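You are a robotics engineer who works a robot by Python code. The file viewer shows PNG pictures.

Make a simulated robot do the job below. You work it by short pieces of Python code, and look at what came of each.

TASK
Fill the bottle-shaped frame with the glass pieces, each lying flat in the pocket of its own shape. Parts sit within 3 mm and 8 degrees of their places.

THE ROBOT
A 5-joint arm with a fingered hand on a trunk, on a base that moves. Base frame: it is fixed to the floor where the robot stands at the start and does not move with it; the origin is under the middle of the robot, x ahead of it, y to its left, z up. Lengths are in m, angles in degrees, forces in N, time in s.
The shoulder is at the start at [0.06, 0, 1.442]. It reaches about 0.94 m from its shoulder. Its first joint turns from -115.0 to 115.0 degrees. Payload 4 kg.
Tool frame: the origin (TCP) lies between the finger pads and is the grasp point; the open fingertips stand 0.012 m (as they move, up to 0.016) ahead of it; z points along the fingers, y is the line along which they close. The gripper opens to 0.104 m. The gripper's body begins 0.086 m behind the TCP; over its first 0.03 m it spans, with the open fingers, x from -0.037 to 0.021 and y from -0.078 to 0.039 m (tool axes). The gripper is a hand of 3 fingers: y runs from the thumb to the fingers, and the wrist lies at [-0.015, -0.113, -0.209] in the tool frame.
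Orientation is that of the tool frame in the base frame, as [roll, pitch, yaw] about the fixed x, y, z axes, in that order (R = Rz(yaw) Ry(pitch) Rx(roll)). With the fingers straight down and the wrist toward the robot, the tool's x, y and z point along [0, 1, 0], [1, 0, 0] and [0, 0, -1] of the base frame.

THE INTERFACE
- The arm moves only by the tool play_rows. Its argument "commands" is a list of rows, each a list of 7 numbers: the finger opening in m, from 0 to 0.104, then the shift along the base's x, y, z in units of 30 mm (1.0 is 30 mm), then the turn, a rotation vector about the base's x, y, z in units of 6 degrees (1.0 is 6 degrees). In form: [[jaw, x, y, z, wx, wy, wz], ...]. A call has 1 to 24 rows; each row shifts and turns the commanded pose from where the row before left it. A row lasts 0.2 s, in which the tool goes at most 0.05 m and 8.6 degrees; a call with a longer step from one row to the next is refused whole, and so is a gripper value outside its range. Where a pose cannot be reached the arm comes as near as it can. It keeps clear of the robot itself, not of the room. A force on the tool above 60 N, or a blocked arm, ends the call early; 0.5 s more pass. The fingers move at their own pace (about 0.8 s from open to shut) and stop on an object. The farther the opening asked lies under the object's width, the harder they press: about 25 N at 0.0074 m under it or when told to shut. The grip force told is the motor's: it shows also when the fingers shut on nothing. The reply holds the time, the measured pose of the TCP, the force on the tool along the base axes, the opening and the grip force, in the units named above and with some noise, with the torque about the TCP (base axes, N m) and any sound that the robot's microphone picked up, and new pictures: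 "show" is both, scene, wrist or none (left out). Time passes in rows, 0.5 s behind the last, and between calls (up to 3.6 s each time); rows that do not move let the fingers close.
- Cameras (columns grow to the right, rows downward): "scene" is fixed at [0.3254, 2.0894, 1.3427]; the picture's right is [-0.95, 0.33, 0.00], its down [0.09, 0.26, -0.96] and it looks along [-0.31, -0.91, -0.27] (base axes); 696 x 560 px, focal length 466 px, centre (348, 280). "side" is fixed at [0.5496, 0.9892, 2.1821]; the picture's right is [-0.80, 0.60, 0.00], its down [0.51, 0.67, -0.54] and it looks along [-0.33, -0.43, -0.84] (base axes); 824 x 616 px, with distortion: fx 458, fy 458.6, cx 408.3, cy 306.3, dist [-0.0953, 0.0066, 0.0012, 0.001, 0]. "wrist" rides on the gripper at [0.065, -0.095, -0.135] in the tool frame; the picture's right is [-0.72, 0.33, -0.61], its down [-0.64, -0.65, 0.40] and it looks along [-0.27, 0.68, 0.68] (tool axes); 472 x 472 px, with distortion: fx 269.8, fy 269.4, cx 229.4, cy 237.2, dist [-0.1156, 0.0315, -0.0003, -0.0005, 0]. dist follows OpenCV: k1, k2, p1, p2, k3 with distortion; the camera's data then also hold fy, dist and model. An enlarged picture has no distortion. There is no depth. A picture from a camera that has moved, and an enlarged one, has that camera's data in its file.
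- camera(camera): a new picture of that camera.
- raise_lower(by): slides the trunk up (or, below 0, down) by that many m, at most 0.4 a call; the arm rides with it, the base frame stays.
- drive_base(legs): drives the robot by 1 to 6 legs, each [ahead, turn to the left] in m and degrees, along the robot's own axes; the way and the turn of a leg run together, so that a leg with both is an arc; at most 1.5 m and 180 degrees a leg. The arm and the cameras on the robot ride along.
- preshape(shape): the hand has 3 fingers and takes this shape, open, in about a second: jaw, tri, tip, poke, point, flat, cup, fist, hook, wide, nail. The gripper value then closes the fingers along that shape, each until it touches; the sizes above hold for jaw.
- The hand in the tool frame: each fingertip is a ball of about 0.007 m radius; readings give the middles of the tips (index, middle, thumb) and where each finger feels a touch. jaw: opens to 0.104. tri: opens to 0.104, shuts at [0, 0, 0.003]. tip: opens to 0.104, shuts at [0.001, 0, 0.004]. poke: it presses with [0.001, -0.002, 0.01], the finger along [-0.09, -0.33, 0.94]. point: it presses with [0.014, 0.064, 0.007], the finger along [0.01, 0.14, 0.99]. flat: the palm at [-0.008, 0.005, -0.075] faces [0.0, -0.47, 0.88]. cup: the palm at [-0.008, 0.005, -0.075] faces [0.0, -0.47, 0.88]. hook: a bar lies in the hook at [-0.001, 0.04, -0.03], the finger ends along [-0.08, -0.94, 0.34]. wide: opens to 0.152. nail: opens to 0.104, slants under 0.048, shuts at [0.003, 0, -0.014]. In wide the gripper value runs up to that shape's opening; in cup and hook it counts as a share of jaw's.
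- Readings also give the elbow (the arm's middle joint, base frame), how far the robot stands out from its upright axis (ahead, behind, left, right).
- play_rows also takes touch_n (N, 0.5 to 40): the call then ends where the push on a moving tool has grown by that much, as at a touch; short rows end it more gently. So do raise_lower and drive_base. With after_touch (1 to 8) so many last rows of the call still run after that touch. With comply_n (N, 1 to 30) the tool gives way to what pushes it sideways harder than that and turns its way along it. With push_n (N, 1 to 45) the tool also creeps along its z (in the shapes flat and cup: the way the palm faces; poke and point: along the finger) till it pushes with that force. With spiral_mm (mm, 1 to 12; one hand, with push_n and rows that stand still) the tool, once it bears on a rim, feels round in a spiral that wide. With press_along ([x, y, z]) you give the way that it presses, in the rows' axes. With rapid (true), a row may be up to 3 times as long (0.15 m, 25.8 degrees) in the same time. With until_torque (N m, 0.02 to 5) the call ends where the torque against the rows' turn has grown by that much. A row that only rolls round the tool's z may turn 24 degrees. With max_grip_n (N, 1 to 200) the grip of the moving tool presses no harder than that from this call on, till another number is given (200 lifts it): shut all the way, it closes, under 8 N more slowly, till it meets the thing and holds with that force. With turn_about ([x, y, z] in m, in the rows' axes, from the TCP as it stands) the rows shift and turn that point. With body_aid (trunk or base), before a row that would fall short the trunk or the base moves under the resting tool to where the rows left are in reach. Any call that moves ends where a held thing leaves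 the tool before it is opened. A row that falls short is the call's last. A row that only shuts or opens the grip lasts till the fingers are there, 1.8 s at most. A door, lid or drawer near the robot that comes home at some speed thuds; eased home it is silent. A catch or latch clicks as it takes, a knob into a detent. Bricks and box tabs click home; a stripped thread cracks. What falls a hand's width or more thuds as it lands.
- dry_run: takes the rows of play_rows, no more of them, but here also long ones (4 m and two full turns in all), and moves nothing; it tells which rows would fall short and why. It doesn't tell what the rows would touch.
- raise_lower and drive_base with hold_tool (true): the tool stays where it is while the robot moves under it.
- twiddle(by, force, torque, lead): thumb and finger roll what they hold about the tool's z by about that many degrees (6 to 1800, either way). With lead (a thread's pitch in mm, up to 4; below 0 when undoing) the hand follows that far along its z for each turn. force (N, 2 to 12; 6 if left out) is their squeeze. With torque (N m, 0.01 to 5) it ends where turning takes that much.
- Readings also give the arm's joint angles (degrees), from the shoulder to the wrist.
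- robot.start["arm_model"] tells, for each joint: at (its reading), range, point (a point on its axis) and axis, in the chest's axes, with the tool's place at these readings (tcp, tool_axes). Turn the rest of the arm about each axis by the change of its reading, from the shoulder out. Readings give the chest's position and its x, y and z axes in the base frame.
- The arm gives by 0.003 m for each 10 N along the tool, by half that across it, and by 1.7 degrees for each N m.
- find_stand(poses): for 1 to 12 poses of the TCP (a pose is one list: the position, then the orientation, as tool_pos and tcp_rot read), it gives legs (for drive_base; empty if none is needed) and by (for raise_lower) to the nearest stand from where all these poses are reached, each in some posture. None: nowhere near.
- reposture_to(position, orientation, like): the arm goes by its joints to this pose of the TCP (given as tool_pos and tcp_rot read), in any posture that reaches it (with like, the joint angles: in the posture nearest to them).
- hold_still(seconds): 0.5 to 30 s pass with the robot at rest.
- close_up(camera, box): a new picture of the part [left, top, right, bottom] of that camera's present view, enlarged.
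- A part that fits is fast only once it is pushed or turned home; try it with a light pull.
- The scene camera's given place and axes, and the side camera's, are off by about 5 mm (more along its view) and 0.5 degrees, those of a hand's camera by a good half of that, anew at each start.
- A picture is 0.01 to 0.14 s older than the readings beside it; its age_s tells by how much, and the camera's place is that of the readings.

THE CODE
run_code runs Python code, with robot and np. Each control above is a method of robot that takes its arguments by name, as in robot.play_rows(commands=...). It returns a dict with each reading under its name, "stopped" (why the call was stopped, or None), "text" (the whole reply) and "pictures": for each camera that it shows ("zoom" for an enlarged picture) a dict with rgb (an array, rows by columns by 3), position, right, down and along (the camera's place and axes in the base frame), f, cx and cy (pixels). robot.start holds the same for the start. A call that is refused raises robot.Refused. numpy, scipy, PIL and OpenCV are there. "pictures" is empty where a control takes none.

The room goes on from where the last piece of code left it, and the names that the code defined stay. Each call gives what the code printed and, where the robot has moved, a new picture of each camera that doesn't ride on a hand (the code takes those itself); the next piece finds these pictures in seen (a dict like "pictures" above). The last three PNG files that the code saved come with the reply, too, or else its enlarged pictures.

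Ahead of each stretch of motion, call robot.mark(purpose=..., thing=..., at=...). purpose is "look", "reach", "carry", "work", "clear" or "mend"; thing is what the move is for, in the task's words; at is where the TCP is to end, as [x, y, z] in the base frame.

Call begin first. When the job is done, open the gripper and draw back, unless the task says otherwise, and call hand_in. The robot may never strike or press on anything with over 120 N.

Request:
begin()

```text
The code runs in /workdir/runs/start0.
time_s: 0.0
tool_pos: [0.1385, 0.274, 0.9557]
tcp_rot: [151.5, -2.7, 159.5]
force: [0.9, -0.2, -0.3]
wrist_torque: [-0.01, 0.0, -0.01]
width: 0.1035
grip_force: 0.0
shape: jaw
fingertips: [[0.006, 0.0585, 0.0029], [-0.0114, 0.0585, 0.0039], [-0.0004, -0.0593, 0.0022]]
joint angles: [-70.6, 100.1, 0.0, 129.0, 0.0, -114.7, 2.8]
elbow: [0.1671, 0.3045, 1.3459]
trunk travel left (down, up): [-0.955, 0.035]
robot x, y, heading: [-0.0004, 0.0019, 0.2]
stands out: [0.286, 0.286, 0.391, 0.326]
chest position: [0.0013, 0.0005, 1.4415]
chest axes: [[1.0, 0.0, 0.0], [0.0, 1.0, -0.0002], [0.0, 0.0002, 1.0]]
at 0 s; pictures: scene, side
```

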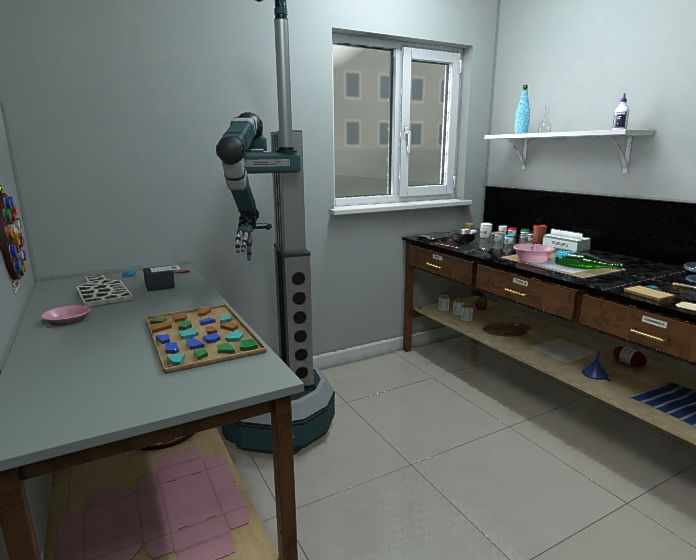

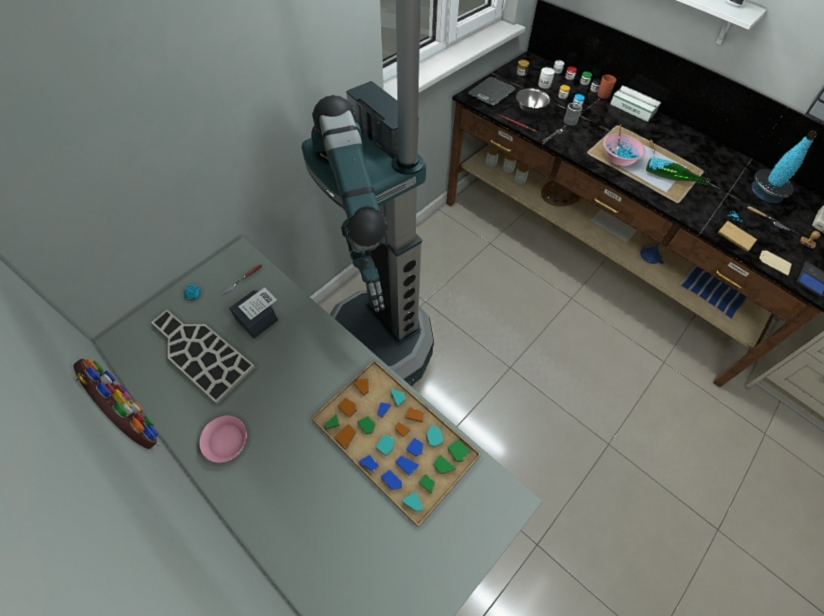

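```python
import json
print({k:v for k,v in robot.start.items() if k not in('pictures',)})
for k,p in robot.start['pictures'].items(): print(k,{a:b for a,b in p.items() if a!='rgb'})
from PIL import Image
r=robot.close_up(camera='side',box=[140,295,270,415]); zf=r['pictures']['zoom']; print({a:b for a,b in zf.items() if a!='rgb'}, zf['rgb'].shape)
Image.fromarray(zf['rgb']).save('zf.png')
r=robot.close_up(camera='side',box=[305,355,490,530]); zt=r['pictures']['zoom']; print({a:b for a,b in zt.items() if a!='rgb'}, zt['rgb'].shape)
Image.fromarray(zt['rgb']).save('zt.png')
r=robot.camera(camera='wrist'); Image.fromarray(r['pictures']['wrist']['rgb']).save('w.png')
print(r['text'])
```

```text
{'stopped': None, 'text': 'time_s: 0.0\ntool_pos: [0.1385, 0.274, 0.9557]\ntcp_rot: [151.5, -2.7, 159.5]\nforce: [0.9, -0.2, -0.3]\nwrist_torque: [-0.01, 0.0, -0.01]\nwidth: 0.1035\ngrip_force: 0.0\nshape: jaw\nfingertips: [[0.006, 0.0585, 0.0029], [-0.0114, 0.0585, 0.0039], [-0.0004, -0.0593, 0.0022]]\njoint angles: [-70.6, 100.1, 0.0, 129.0, 0.0, -114.7, 2.8]\nelbow: [0.1671, 0.3045, 1.3459]\ntrunk travel left (down, up): [-0.955, 0.035]\nrobot x, y, heading: [-0.0004, 0.0019, 0.2]\nstands out: [0.286, 0.286, 0.391, 0.326]\nchest position: [0.0013, 0.0005, 1.4415]\nchest axes: [[1.0, 0.0, 0.0], [0.0, 1.0, -0.0002], [0.0, 0.0002, 1.0]]', 'time_s': 0.0, 'tool_pos': [0.1385, 0.274, 0.9557], 'tcp_rot': [151.5, -2.7, 159.5], 'force': [0.9, -0.2, -0.3], 'wrist_torque': [-0.01, 0.0, -0.01], 'width': 0.1035, 'grip_force': 0.0, 'shape': 'jaw', 'fingertips': [[0.006, 0.0585, 0.0029], [-0.0114, 0.0585, 0.0039], [-0.0004, -0.0593, 0.0022]], 'joint angles': [-70.6, 100.1, 0.0, 129.0, 0.0, -114.7, 2.8], 'elbow': [0.1671, 0.3045, 1.3459], 'trunk travel left (down, up)': [-0.955, 0.035], 'robot x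, y, heading': [-0.0004, 0.0019, 0.2], 'stands out': [0.286, 0.286, 0.391, 0.326], 'chest position': [0.0013, 0.0005, 1.4415], 'chest axes': [[1.0, 0.0, 0.0], [0.0, 1.0, -0.0002], [0.0, 0.0002, 1.0]], 'arm_model': {'at': [-70.62, 100.15, 0.0, 129.01, 0.0, -114.73, 2.82], 'range': [[-112.0, 112.0], [-18.0, 155.0], [0.0, 0.0], [2.0, 147.0], [0.0, 0.0], [-115.0, 115.0], [-172.0, 172.0]], 'point': [[0.06, -0.0003, -0.0999], [0.06, -0.0003, 0.0001], [0.0933, 0.0943, -0.0179], [0.1687, 0.3087, -0.0965], [0.1483, 0.2507, -0.1989], [0.0878, 0.0787, -0.3567], [0.1089, 0.1388, -0.3856]], 'axis': [[0.0, 0.0002, -1.0], [-0.9433, 0.3318, 0.0001], [0.0, 0.0, 0.0], [-0.9433, 0.3318, 0.0001], [0.0, 0.0, 0.0], [-0.9433, 0.3318, 0.0001], [0.3021, 0.8589, -0.4134]], 'slides': [False, False, False, False, False, False, False], 'tcp': [0.1383, 0.273, -0.4854], 'tool_axes': [[-0.9354, 0.3506, 0.0448], [0.3283, 0.815, 0.4775], [0.1309, 0.4614, -0.8775]]}}
scene {'position': array([0.3254, 2.0894, 1.3427]), 'right': array([-0.9457,  0.325 ,  0.    ]), 'down': array([ 0.0876,  0.255 , -0.963 ]), 'along': array([-0.313 , -0.9107, -0.2696]), 'f': 466.3, 'cx': 348.0, 'cy': 280.0, 'age_s': 0.073}
wrist {'position': array([0.0282, 0.1572, 1.0302]), 'right': array([ 0.6996, -0.2679,  0.6624]), 'down': array([ 0.4388, -0.5706, -0.6943]), 'along': array([ 0.5639,  0.7763, -0.2816]), 'f': 269.8, 'cx': 229.4, 'cy': 237.2, 'fy': 269.4, 'dist': array([-0.1156,  0.0315, -0.0003, -0.0005,  0.    ]), 'model': 'radial', 'age_s': 0.028}
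side {'position': array([0.5496, 0.9892, 2.1821]), 'right': array([-0.799 ,  0.6014,  0.    ]), 'down': array([ 0.505 ,  0.6709, -0.5431]), 'along': array([-0.3266, -0.4339, -0.8397]), 'f': 458.0, 'cx': 408.3, 'cy': 306.3, 'fy': 458.6, 'dist': array([-0.0953,  0.0066,  0.0012,  0.001 ,  0.    ]), 'model': 'radial', 'age_s': 0.062}
{'position': array([0.5496, 0.9892, 2.1821]), 'right': array([-0.799 ,  0.6014,  0.    ]), 'down': array([ 0.505 ,  0.6709, -0.5431]), 'along': array([-0.3266, -0.4339, -0.8397]), 'f': 2249.9, 'cx': 1442.7, 'cy': 58.5, 'age_s': 0.062} (613, 824, 3)
{'position': array([0.5496, 0.9892, 2.1821]), 'right': array([-0.799 ,  0.6014,  0.    ]), 'down': array([ 0.505 ,  0.6709, -0.5431]), 'along': array([-0.3266, -0.4339, -0.8397]), 'f': 1552.5, 'cx': 450.5, 'cy': -165.1, 'age_s': 0.062} (613, 824, 3)
taken
at 0 s; pictures: zf.png, zt.png, w.png
```

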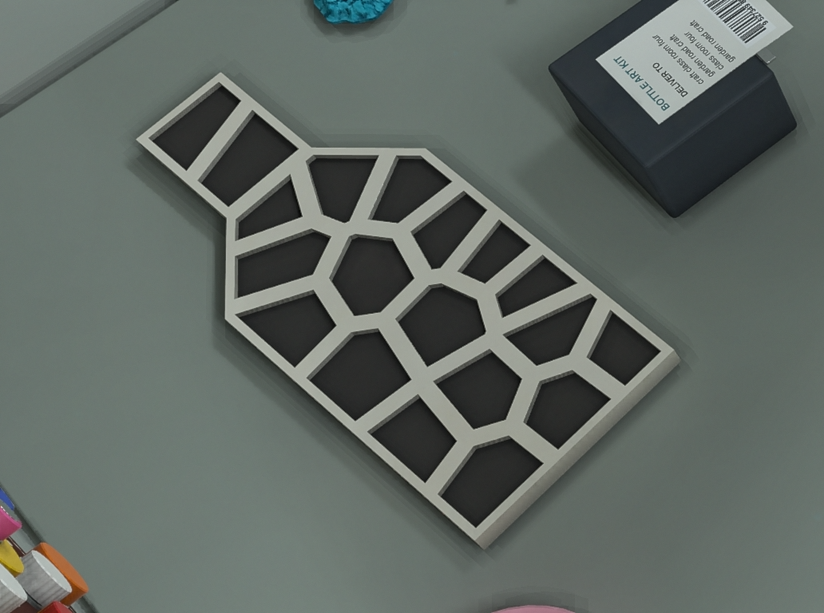

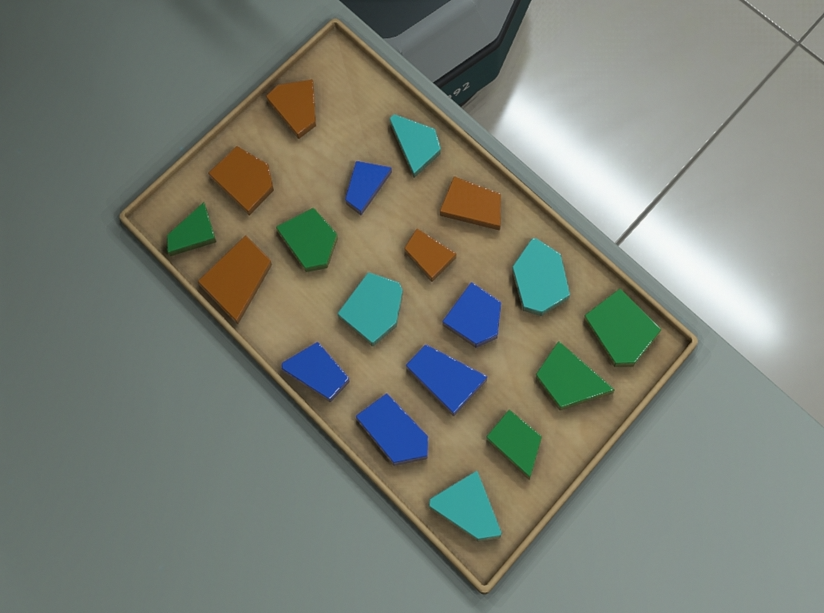

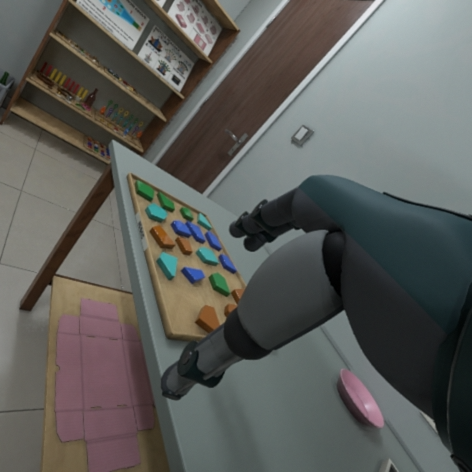

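```python
import cv2, pickle
def zoom(cam,box,n=1,name=None):
    ims=[]
    for i in range(n):
        p=robot.close_up(camera=cam,box=box)['pictures']['zoom']; ims.append(p['rgb'].astype(np.float32))
    p=dict(p); p['rgb']=np.mean(ims,0).round().astype(np.uint8)
    if name: Image.fromarray(p['rgb']).save(name)
    return p
zs_f=zoom('scene',[60,255,160,325],name='a.png')
zs_t=zoom('scene',[135,290,275,385],name='b.png')
zs_r=zoom('scene',[190,100,330,280],name='c.png')
for p in (zs_f,zs_t,zs_r): print({a:b for a,b in p.items() if a!='rgb'}, p['rgb'].shape)
import os; print(os.getcwd(), os.listdir('.'))
```

```text
{'position': array([0.3254, 2.0894, 1.3427]), 'right': array([-0.9457,  0.325 ,  0.    ]), 'down': array([ 0.0876,  0.255 , -0.963 ]), 'along': array([-0.313 , -0.9107, -0.2696]), 'f': 3245.1, 'cx': 2004.5, 'cy': 210.4, 'age_s': 0.073} (560, 696, 3)
{'position': array([0.3254, 2.0894, 1.3427]), 'right': array([-0.9457,  0.325 ,  0.    ]), 'down': array([ 0.0876,  0.255 , -0.963 ]), 'along': array([-0.313 , -0.9107, -0.2696]), 'f': 2317.9, 'cx': 1058.9, 'cy': -5.9, 'age_s': 0.073} (560, 696, 3)
{'position': array([0.3254, 2.0894, 1.3427]), 'right': array([-0.9457,  0.325 ,  0.    ]), 'down': array([ 0.0876,  0.255 , -0.963 ]), 'along': array([-0.313 , -0.9107, -0.2696]), 'f': 1450.6, 'cx': 621.8, 'cy': 560.0, 'age_s': 0.073} (560, 696, 3)
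/workdir/runs/start0 ['now.json', '.link', '.new', 'a.png', '.mark', 'c.png', 'zf.png', 'w.png', '.shown', 'printed.txt', 'zt.png', 'pics', 'b.png']
at 0 s; pictures: a.png, b.png, c.png
```

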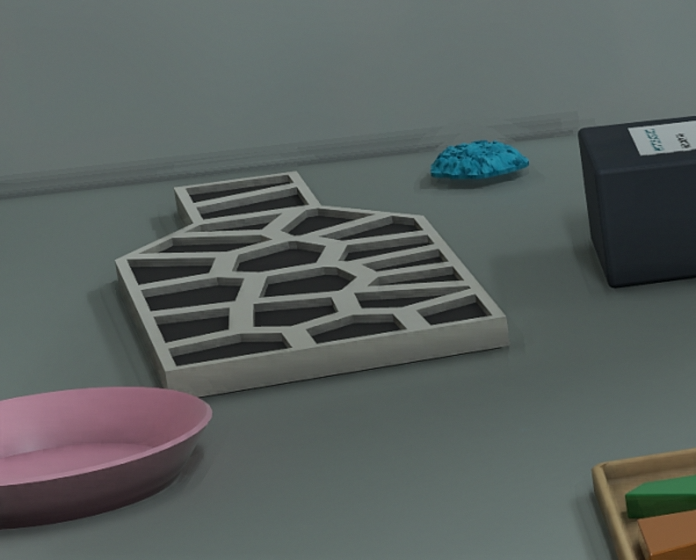

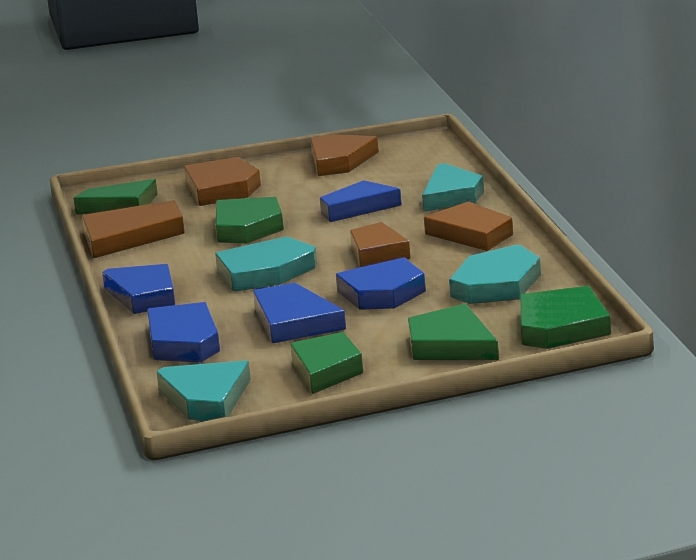

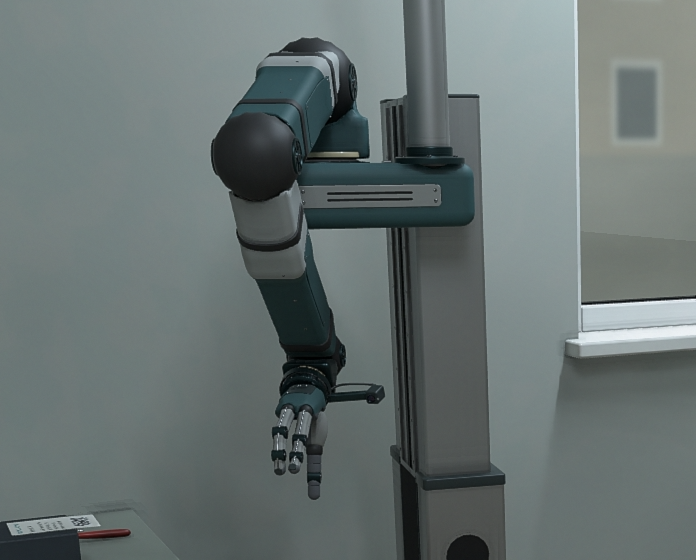

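```python
def ray(p,u,v):
    fy=p.get('fy',p['f'])
    if 'dist' in p and p['dist'] is not None:
        K=np.array([[p['f'],0,p['cx']],[0,fy,p['cy']],[0,0,1.]])
        xy=cv2.undistortPointsIter(np.array([[[u,v]]],float),K,np.array(p['dist'],float),None,None,(3,100,1e-9))[0,0]
    else: xy=[(u-p['cx'])/p['f'],(v-p['cy'])/fy]
    d=np.array(p['right'])*xy[0]+np.array(p['down'])*xy[1]+np.array(p['along'])
    return np.array(p['position']),d/np.linalg.norm(d)
def tri(obs):
    A=np.zeros((3,3));b=np.zeros(3);rs=[ray(*o) for o in obs]
    for o,d in rs:
        M=np.eye(3)-np.outer(d,d);A+=M;b+=M@o
    X=np.linalg.solve(A,b)
    return X,[round(float(np.linalg.norm(np.cross(X-o,d))),4) for o,d in rs]
def onz(p,u,v,z):
    o,d=ray(p,u,v);return o+d*(z-o[2])/d[2]
def proj(p,X):
    X=np.atleast_2d(X)-np.array(p['position'])
    x=X@np.array(p['right']);y=X@np.array(p['down']);z=X@np.array(p['along'])
    x=x/z;y=y/z
    if 'dist' in p and p['dist'] is not None:
        k1,k2,p1,p2,k3=p['dist'];r2=x*x+y*y;s=1+k1*r2+k2*r2**2+k3*r2**3
        x,y=x*s+2*p1*x*y+p2*(r2+2*x*x),y*s+p1*(r2+2*y*y)+2*p2*x*y
    return np.stack([x*p['f']+p['cx'],y*p.get('fy',p['f'])+p['cy']],1)
np.set_printoptions(precision=4,suppress=True,linewidth=160)
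for a,b in [((678,355),(507,317)),((479,541),(165,372)),((225,317),(115,260)),((136,139),(174,187)),((220,72),(298,171)),((426,149),(424,215))]:
    print('frame',tri([(zf,*a),(zs_f,*b)]))
for a,b in [((336,20),(450,117)),((122,216),(54,179)),((485,590),(150,435)),((695,341),(649,331))]:
    print('tray',tri([(zt,*a),(zs_t,*b)]))
for a,b in [((430,503),(158,369)),((478,472),(249,361)),((613,389),(498,340)),((660,328),(609,313))]:
    print('piece',tri([(zt,*a),(zs_t,*b)]))
F=zoom('side',[135,303,272,406],n=4,name='a.png')
T1=zoom('side',[305,358,442,461],n=4,name='b.png')
T2=zoom('side',[350,415,487,518],n=4,name='c.png')
```

```text
frame (array([0.563 , 0.1459, 0.7859]), [0.0043, 0.0043])
frame (array([0.7279, 0.1883, 0.7847]), [0.0029, 0.0029])
frame (array([ 0.8002, -0.0702,  0.7823]), [0.0038, 0.0038])
frame (array([ 0.7988, -0.2487,  0.7821]), [0.0043, 0.0043])
frame (array([ 0.7287, -0.2689,  0.7817]), [0.0048, 0.0048])
frame (array([ 0.6342, -0.1131,  0.7838]), [0.0043, 0.0043])
tray (array([0.2244, 0.3719, 0.7813]), [0.0038, 0.0038])
tray (array([0.4976, 0.4176, 0.7806]), [0.0036, 0.0036])
tray (array([0.4209, 0.8694, 0.784 ]), [0.0037, 0.0037])
tray (array([0.1491, 0.8235, 0.7846]), [0.0047, 0.0047])
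piece (array([0.4182, 0.7898, 0.7871]), [0.0031, 0.0031])
piece (array([0.3704, 0.7945, 0.7866]), [0.0038, 0.0038])
piece (array([0.2343, 0.8114, 0.7864]), [0.0046, 0.0046])
piece (array([0.1678, 0.7967, 0.7879]), [0.0042, 0.0042])
at 0 s; pictures: a.png, b.png, c.png
```

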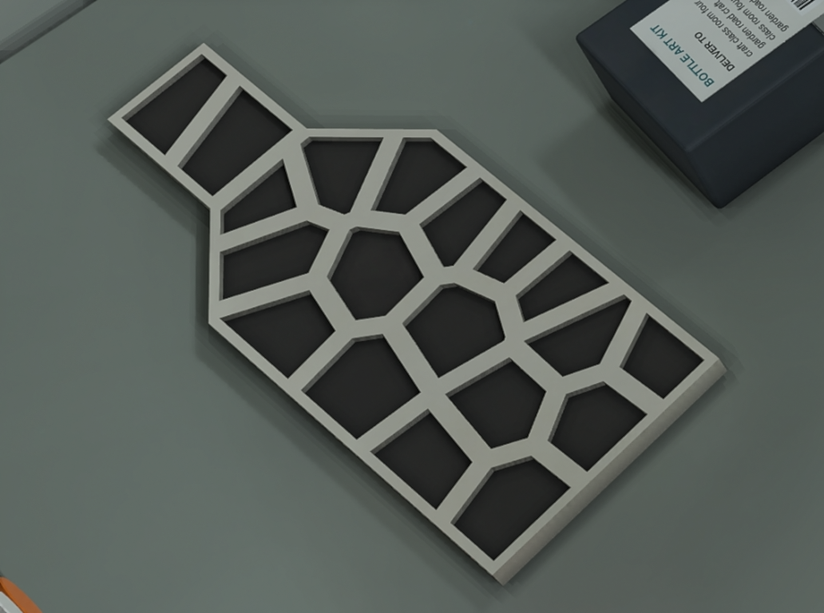

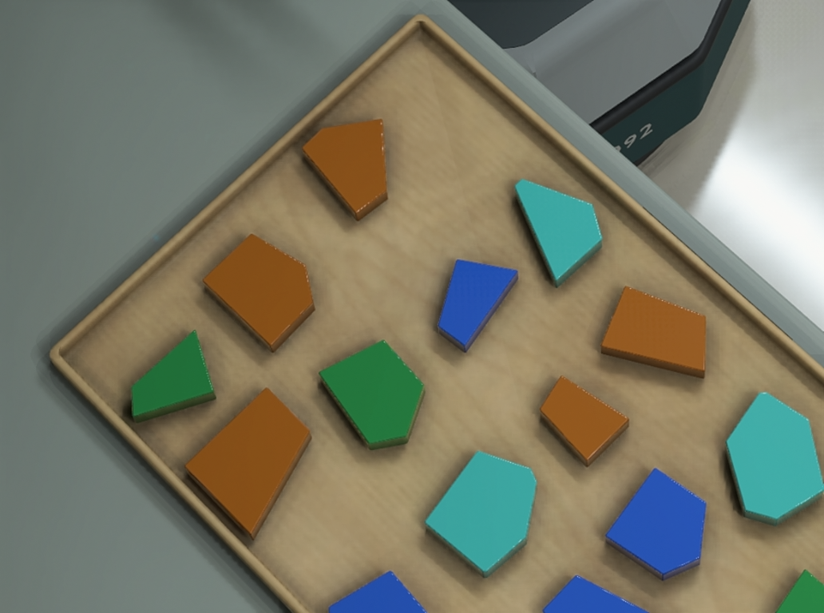

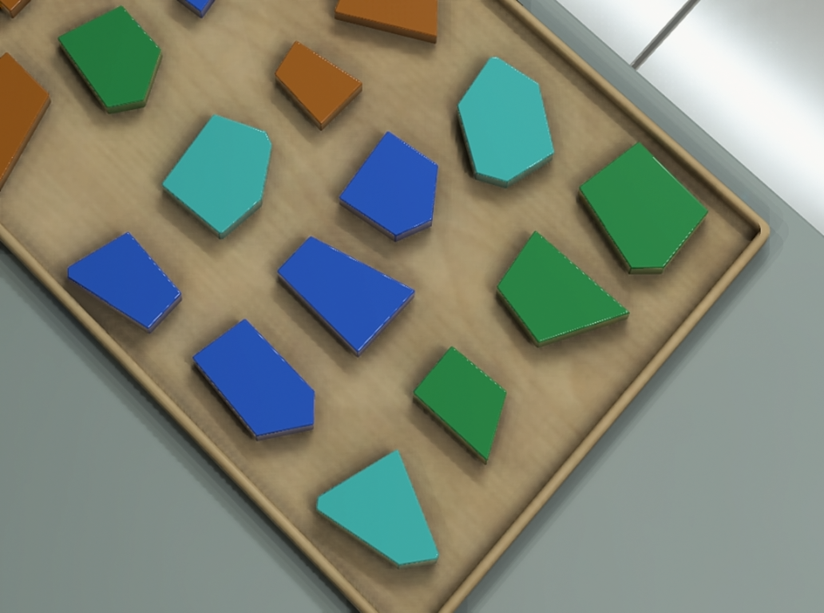

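```python
def ortho(p,x0,x1,y0,y1,z,res=0.0005):
    # rows: x decreasing downward (far at top), cols: y decreasing to right
    xs=np.arange(x1,x0,-res);ys=np.arange(y1,y0,-res)
    X,Y=np.meshgrid(xs,ys,indexing='ij')
    uv=proj(p,np.stack([X.ravel(),Y.ravel(),np.full(X.size,z)],1)).astype(np.float32)
    im=cv2.remap(p['rgb'],uv[:,0].reshape(X.shape),uv[:,1].reshape(X.shape),cv2.INTER_CUBIC)
    return im
T3=zoom('side',[360,435,497,538],n=2)
TT=zoom('side',[305,355,490,530],n=3)
of=ortho(F,0.52,0.85,-0.30,0.22,0.784); Image.fromarray(of).save('a.png')
ot=ortho(TT,0.12,0.52,0.35,0.90,0.786); Image.fromarray(ot).save('b.png')
side0=robot.start['pictures']['side']
oa=ortho(side0,-0.4,1.3,-0.8,1.5,0.77,res=0.002); Image.fromarray(oa).save('c.png')
```

```text
at 0 s; pictures: a.png, b.png, c.png
```

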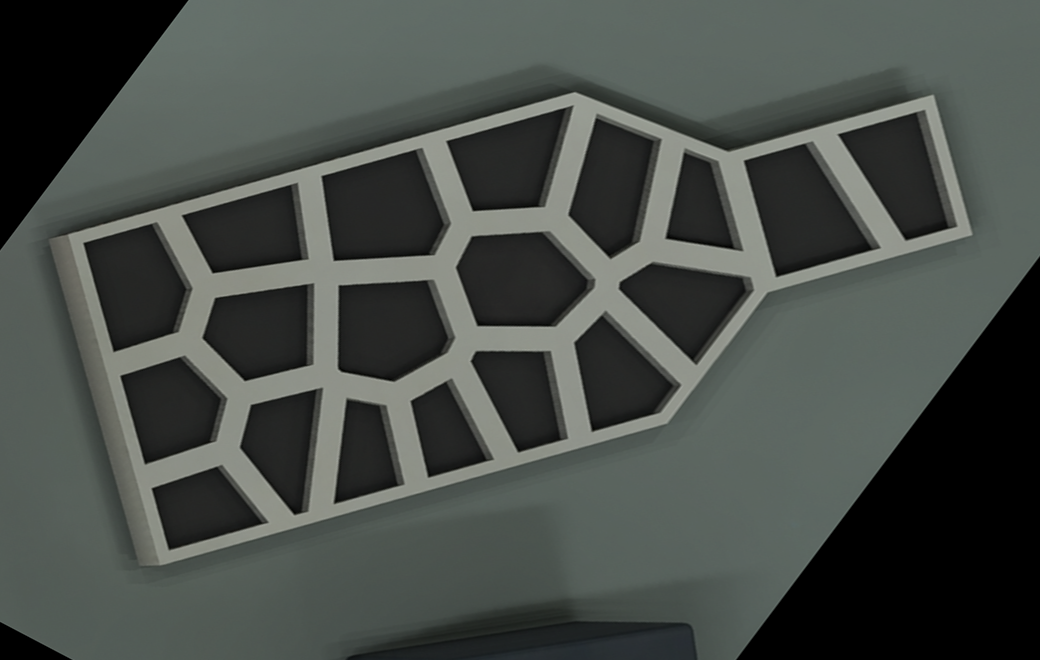

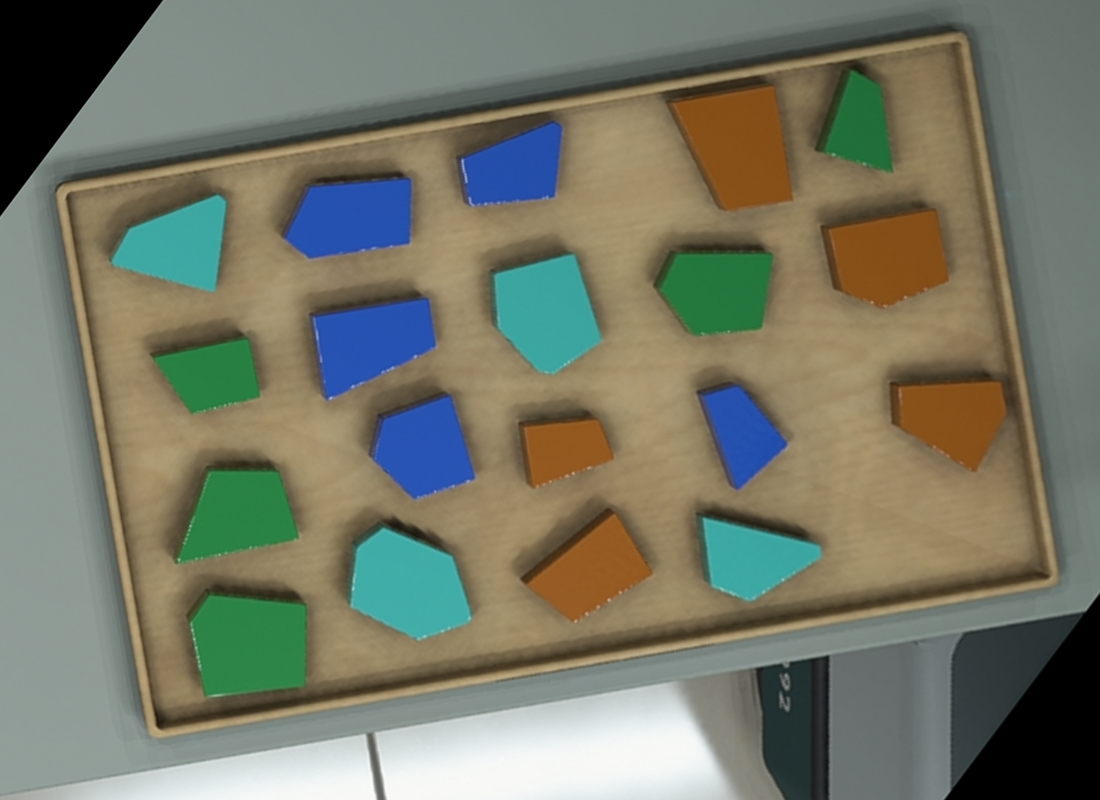

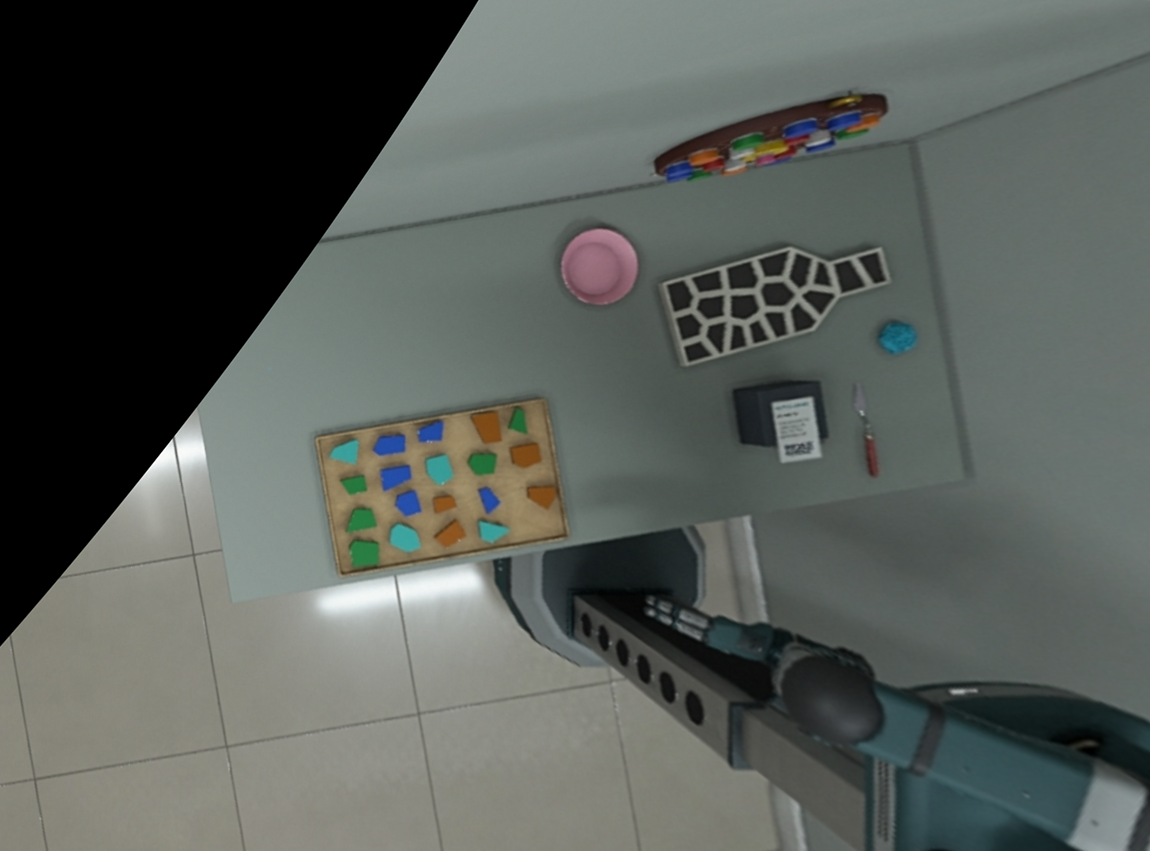

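```python
pk_px=[[(837,135),(925,110),(956,226),(905,239)],[(743,162),(815,141),(879,247),(777,276)],[(683,149),(724,164),(742,250),(666,239)],
[(596,114),(661,139),(640,241),(611,257),(568,215)],[(446,142),(573,106),(546,206),(473,210)],[(322,176),(426,148),(450,226),(436,255),(331,260)],
[(183,215),(299,182),(306,258),(213,273)],[(84,244),(158,223),(192,288),(177,333),(114,351)],[(216,297),(314,284),(313,366),(245,381),(202,338)],
[(338,284),(436,280),(454,336),(448,352),(397,381),(339,372)],[(471,235),(552,231),(595,280),(593,289),(557,326),(478,326),(456,267)],
[(654,262),(748,277),(753,290),(697,364),(619,287)],[(606,311),(680,385),(661,413),(592,431),(574,342)],[(475,351),(553,351),(567,438),(519,451),(471,362)],
[(411,401),(454,378),(493,459),(428,477)],[(346,398),(387,405),(404,484),(334,503)],[(251,405),(323,388),(307,511),(294,515),(240,447)],
[(121,376),(186,357),(226,400),(217,443),(145,463)],[(152,488),(224,466),(269,522),(169,550)]]
pc_px=[[(112,260),(128,229),(219,195),(226,199),(215,291),(113,266)],[(310,184),(411,178),(411,244),(310,258),(286,238)],[(462,158),(556,123),(562,126),(555,198),(469,206)],
[(673,103),(774,86),(793,200),(726,210)],[(851,70),(880,82),(893,172),(822,150)],[(829,228),(935,209),(949,281),(882,307),(840,290)],
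[(680,252),(772,252),(762,329),(694,335),(660,286)],[(494,272),(573,254),(601,337),(552,374),(540,372),(498,318)],[(314,315),(428,299),(437,346),(328,399)],
[(153,355),(248,338),(260,396),(192,413)],[(384,415),(447,394),(476,479),(416,498),(373,455)],[(524,424),(597,417),(613,459),(533,487)],
[(703,392),(738,385),(788,443),(738,489)],[(900,382),(1001,381),(1006,413),(976,471),(898,420)],[(703,517),(820,546),(822,555),(750,601),(709,586)],
[(613,513),(652,572),(575,622),(526,581)],[(383,528),(452,558),(472,619),(419,639),(351,607),(356,549)],[(209,469),(279,470),(299,539),(177,563)],[(208,594),(306,605),(305,686),(206,696),(191,617)]]
PK=[np.array([[0.85-r*.0005,0.22-c*.0005] for c,r in q]) for q in pk_px]
PC=[np.array([[0.52-r*.0005,0.90-c*.0005] for c,r in q]) for q in pc_px]
def area(P): 
    x,y=P.T;return 0.5*np.sum(x*np.roll(y,-1)-np.roll(x,-1)*y)
def cen(P):
    x,y=P.T;c=x*np.roll(y,-1)-np.roll(x,-1)*y;return np.array([np.sum((x+np.roll(x,-1))*c),np.sum((y+np.roll(y,-1))*c)])/(3*c.sum())
def ccw(P): return P if area(P)>0 else P[::-1].copy()
PK=[ccw(p) for p in PK];PC=[ccw(p) for p in PC]
def R2(a): a=np.radians(a);return np.array([[np.cos(a),-np.sin(a)],[np.sin(a),np.cos(a)]])
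ang=np.radians(np.arange(360));U=np.stack([np.cos(ang),np.sin(ang)],1)
def supp(P): return ((P-cen(P))@U.T).max(0)
Bm=np.c_[U,np.ones(360)];Bp=np.linalg.pinv(Bm)
def match(A,B):
    a=supp(A);b=supp(B)
    D=np.stack([b-np.roll(a,k) for k in range(360)]);co=D@Bp.T;res=D-co@Bm.T
    e=np.sqrt((res**2).mean(1)+0.5*(co[:,2]-0.001)**2);k=e.argmin();return e[k],(k+180)%360-180,co[k]
M=np.zeros((19,19));A_=np.zeros((19,19))
for i in range(19):
    for j in range(19): M[i,j],A_[i,j],_=match(PC[i],PK[j])
from scipy.optimize import linear_sum_assignment
ri,ci=linear_sum_assignment(M)
sh=np.array([0.06,0])
for i,j in zip(ri,ci):
    a1=np.degrees(np.arctan2(*(cen(PC[i])-sh)[::-1]));a2=np.degrees(np.arctan2(*(cen(PK[j])-sh)[::-1]))
    print(i,j,'err %.2f next %.2f'%(M[i,j]*1e3,np.sort(M[i])[1]*1e3),'rot',A_[i,j],'gap %.2f'%(match(PC[i],PK[j])[2][2]*1e3),cen(PC[i]),cen(PK[j]),'az %.0f %.0f  need %.0f'%(a1,a2,(A_[i,j]-(a2-a1)+180)%360-180))
```

```text
0 11 err 0.44 next 2.70 rot -30.0 gap 0.85 [0.3974 0.8112] [ 0.6986 -0.1243] az 67 -11  need 48
1 3 err 0.33 next 2.66 rot 71.0 gap 0.98 [0.4114 0.7234] [ 0.7576 -0.0874] az 64 -7  need 142
2 13 err 0.45 next 2.29 rot 96.0 gap 1.15 [0.4354 0.6424] [ 0.6529 -0.042 ] az 60 -4  need 160
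3 1 err 0.53 next 2.06 rot -174.0 gap 1.49 [0.447  0.5298] [ 0.7452 -0.1825] az 54 -15  need -105
4 2 err 0.70 next 2.43 rot 8.0 gap 1.45 [0.4578 0.4696] [ 0.7476 -0.1316] az 50 -11  need 69
5 7 err 0.29 next 2.17 rot 95.0 gap 1.05 [0.3914 0.4551] [0.7072 0.1506] az 54 13  need 136
6 8 err 0.45 next 2.36 rot 8.0 gap 1.40 [0.3749 0.5403] [0.6845 0.0881] az 60 8  need 60
7 9 err 1.10 next 1.88 rot 76.0 gap 1.80 [0.3644 0.6266] [0.686  0.0244] az 64 2  need 138
8 0 err 0.62 next 2.43 rot -83.0 gap 1.52 [0.3493 0.7142] [ 0.7638 -0.2318] az 68 -18  need 3
9 18 err 0.56 next 2.37 rot -175.0 gap 1.55 [0.3329 0.794 ] [0.596  0.1177] az 71 12  need -116
10 17 err 0.49 next 2.68 rot 177.0 gap 1.11 [0.2962 0.6878] [0.6455 0.1333] az 71 13  need -125
11 14 err 0.34 next 2.75 rot 97.0 gap 1.38 [0.296  0.6177] [ 0.6347 -0.004 ] az 69 -0  need 166
12 15 err 0.56 next 2.64 rot -27.0 gap 1.38 [0.304  0.5285] [0.6241 0.0366] az 65 4  need 35
13 12 err 0.43 next 2.65 rot -46.0 gap 1.21 [0.3124 0.4228] [ 0.662  -0.0899] az 59 -8  need 22
14 16 err 0.41 next 2.92 rot -84.0 gap 1.09 [0.2407 0.5242] [0.6277 0.0774] az 71 8  need -21
15 6 err 0.94 next 2.23 rot -23.0 gap 1.56 [0.2347 0.6042] [0.7349 0.0943] az 74 8  need 43
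16 10 err 0.67 next 2.72 rot 25.0 gap 1.65 [0.2271 0.6962] [ 0.7104 -0.041 ] az 77 -4  need 105
17 4 err 0.49 next 3.10 rot -176.0 gap 1.30 [0.263  0.7806] [ 0.7691 -0.0358] az 75 -3  need -98
18 5 err 0.99 next 2.29 rot -171.0 gap 1.83 [0.1978 0.7751] [0.7453 0.0273] az 80 2  need -93
at 0 s; pictures: none, as the robot has not moved
```

```python
import time
B1=zoom('scene',[190,340,360,480],name='a.png')
B2=zoom('side',[290,240,450,400],name='b.png')
B3=zoom('scene',[0,340,340,560],name='c.png')
for p in (B1,B2,B3): print({a:b for a,b in p.items() if a in('f','cx','cy')})
```

```text
{'f': 1865.0, 'cx': 640.0, 'cy': -240.0}
{'f': 1740.2, 'cx': 559.6, 'cy': 254.0}
{'f': 954.4, 'cx': 712.4, 'cy': -13.2}
at 0 s; pictures: a.png, b.png, c.png
```

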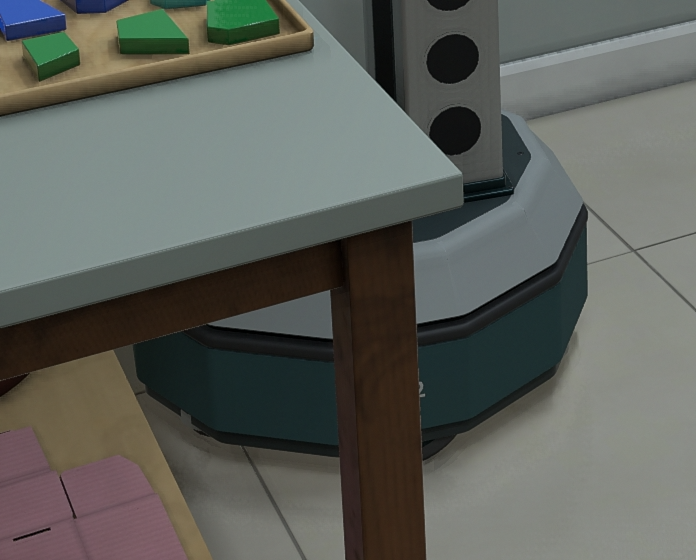

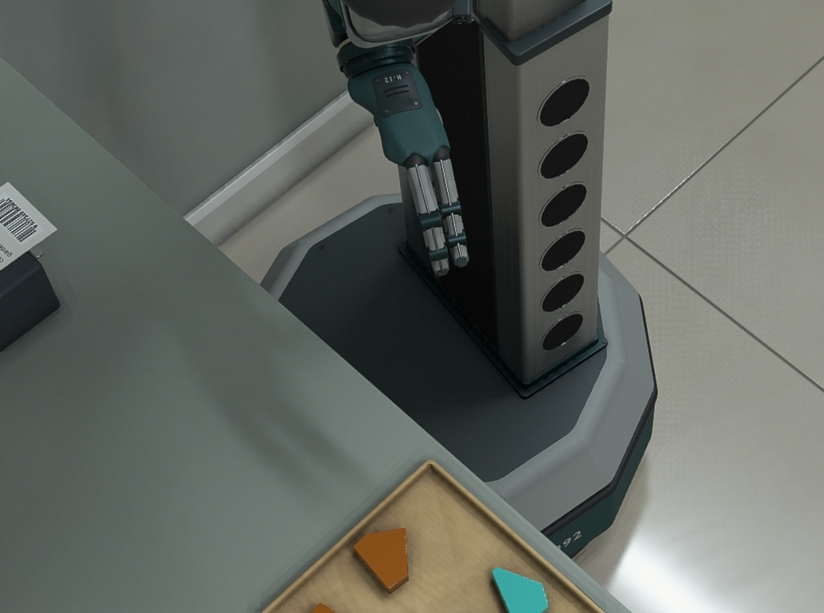

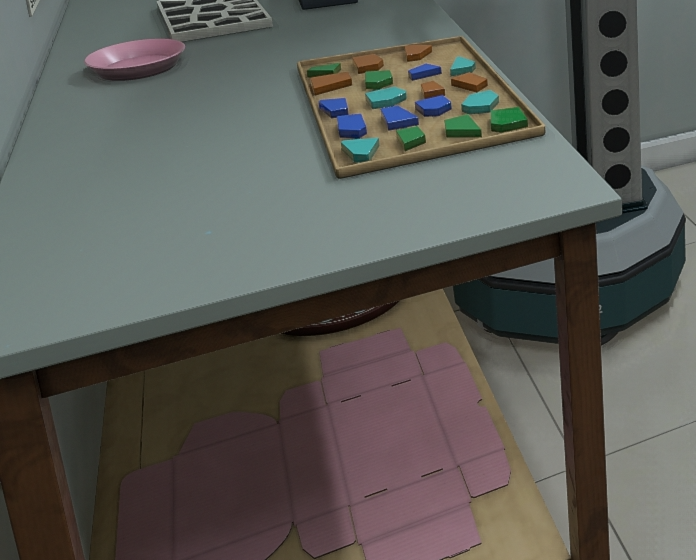

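```python
scene0=robot.start['pictures']['scene'];wr0=robot.start['pictures']['wrist']
TH=9.6
def uv(X): return R2(-TH)@np.array(X[:2])
def xy(u,v): return R2(TH)@np.array([u,v])
X,e=tri([(B3,620,201),(side0,541,501)]);print('table corner',X,e,uv(X))
for z in(0.768,):
    print('corner wrist',onz(wr0,112,141,z))
# wall skirting bottom
for q in [(215,247),(350,135)]: print('skirt',uv(onz(B2,*q,0)))
for q in [(503,112),(690,78)]: print('skirt',uv(onz(B1,*q,0)))
# shelf edge for several heights, scene and wrist
for z in (0.1,0.15,0.2,0.25,0.3):
    print(z,'scene',uv(onz(B3,443,292,z)),uv(onz(B3,566,555,z)),'wrist',uv(onz(wr0,53,277,z)),uv(onz(wr0,42,468,z)))
print('leg floor (wrist)',uv(onz(wr0,21,303,0)),uv(onz(wr0,31,311,0)))
print('leg top',uv(onz(B1,412,222,0.742)),uv(onz(B1,342,238,0.742)))
print('column',onz(B2,524,398,0.26),onz(B2,606,344,0.26),onz(B2,399,245,0.26))
print(tri([(B2,524,398),(B1,440,205)]),tri([(B2,606,344),(B1,513,190)]))
print('other bench',uv(onz(side0,450,205,0)),uv(onz(side0,718,385,0)),uv(onz(side0,453,96,0.8)))
W1=zoom('wrist',[0,120,240,472],name='a.png')
W2=zoom('side',[290,70,450,290],name='b.png')
W3=zoom('scene',[60,230,240,330],name='c.png')
```

```text
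table corner [0.0905 1.0372 0.7637] [0.0052, 0.0052] [0.2622 1.0076]
corner wrist [0.0981 1.0558 0.768 ]
skirt [ 0.0276 -0.4698]
skirt [-0.2537 -0.4766]
skirt [-0.4363 -0.4816]
skirt [-0.7609 -0.4472]
0.1 scene [0.3006 0.0586] [0.3021 0.8587] wrist [0.3784 1.0688] [0.3791 0.3792]
0.15 scene [0.3154 0.137 ] [0.3169 0.9049] wrist [0.3609 1.0195] [0.3616 0.3669]
0.2 scene [0.3302 0.2153] [0.3317 0.951 ] wrist [0.3435 0.9701] [0.3441 0.3546]
0.25 scene [0.3451 0.2937] [0.3465 0.9972] wrist [0.3261 0.9207] [0.3266 0.3423]
0.3 scene [0.3599 0.372 ] [0.3612 1.0434] wrist [0.3086 0.8714] [0.3092 0.33  ]
leg floor (wrist) [0.2973 0.9844] [0.3379 0.9535]
leg top [0.2896 1.0063] [0.3353 1.0038]
column [-0.0337  0.1403  0.26  ] [-0.1631  0.1405  0.26  ] [-0.0371 -0.1428  0.26  ]
(array([-0.0719,  0.1241,  0.2271]), [0.027, 0.027]) (array([-0.1792,  0.1305,  0.2387]), [0.0076, 0.0076])
other bench [-1.0924 -0.4371] [-1.0919  1.4548] [-1.0637 -0.4683]
at 0 s; pictures: a.png, b.png, c.png
```

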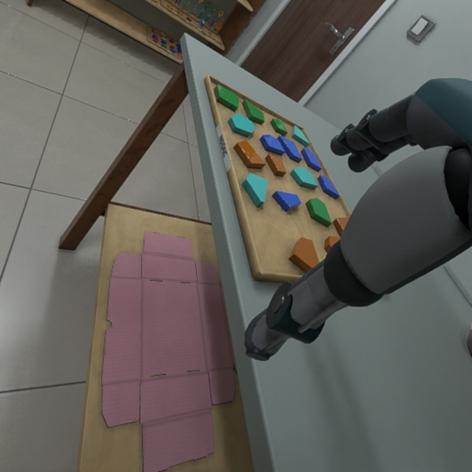

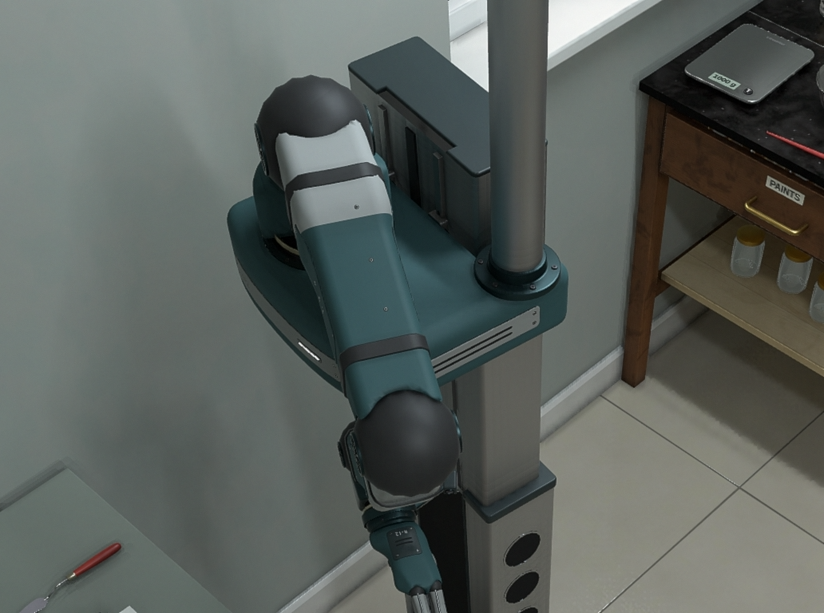

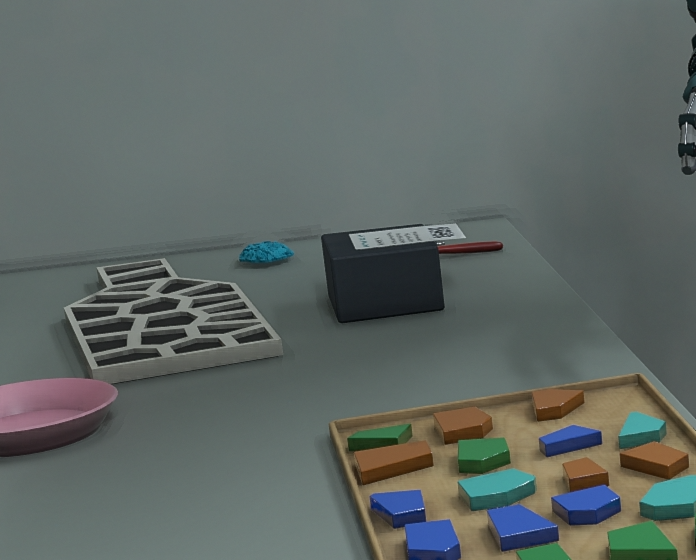

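```python
from scipy.ndimage import map_coordinates, gaussian_filter1d
from scipy.optimize import least_squares
from scipy.spatial.transform import Rotation as Rot
a=zoom('side',[135,303,272,406]);b=zoom('side',[135,303,272,406]);print('noise',np.std(a['rgb'].astype(float)-b['rgb']))
for q in [(657,393),(641,296),(611,530),(601,250)]: print('base',[onz(B2,*q,z)[:2] for z in (0.15,0.2)])
for q in [(135,345),(587,207),(420,340),(560,275)]: print('base',[onz(B1,*q,z)[:2] for z in (0.15,0.2)])
S1=zoom('scene',[135,320,205,380],n=3,name='a.png')
S2=zoom('scene',[72,268,138,312],n=3,name='b.png')
S3=zoom('scene',[195,310,270,370],n=3,name='c.png')
for p in (S1,S2,S3): print({a:b for a,b in p.items() if a in('f','cx','cy')})
```

```text
noise 1.0830235621660211
base [array([-0.212 ,  0.1915]), array([-0.1933,  0.2111])]
base [array([-0.2886,  0.0609]), array([-0.268 ,  0.0837])]
base [array([-0.0432,  0.3094]), array([-0.0287,  0.3261])]
base [array([-0.2908, -0.0315]), array([-0.2702, -0.0064])]
base [array([0.264 , 0.1726]), array([0.2665, 0.253 ])]
base [array([-0.3065,  0.0425]), array([-0.28  ,  0.1283])]
base [array([-0.0397,  0.2666]), array([-0.0244,  0.343 ])]
base [array([-0.2275,  0.1869]), array([-0.2043,  0.2666])]
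{'f': 4351.7, 'cx': 2009.3, 'cy': -373.3}
{'f': 4916.8, 'cx': 2910.5, 'cy': 174.5}
{'f': 4326.8, 'cx': 1419.8, 'cy': -276.8}
at 0 s; pictures: a.png, b.png, c.png
```

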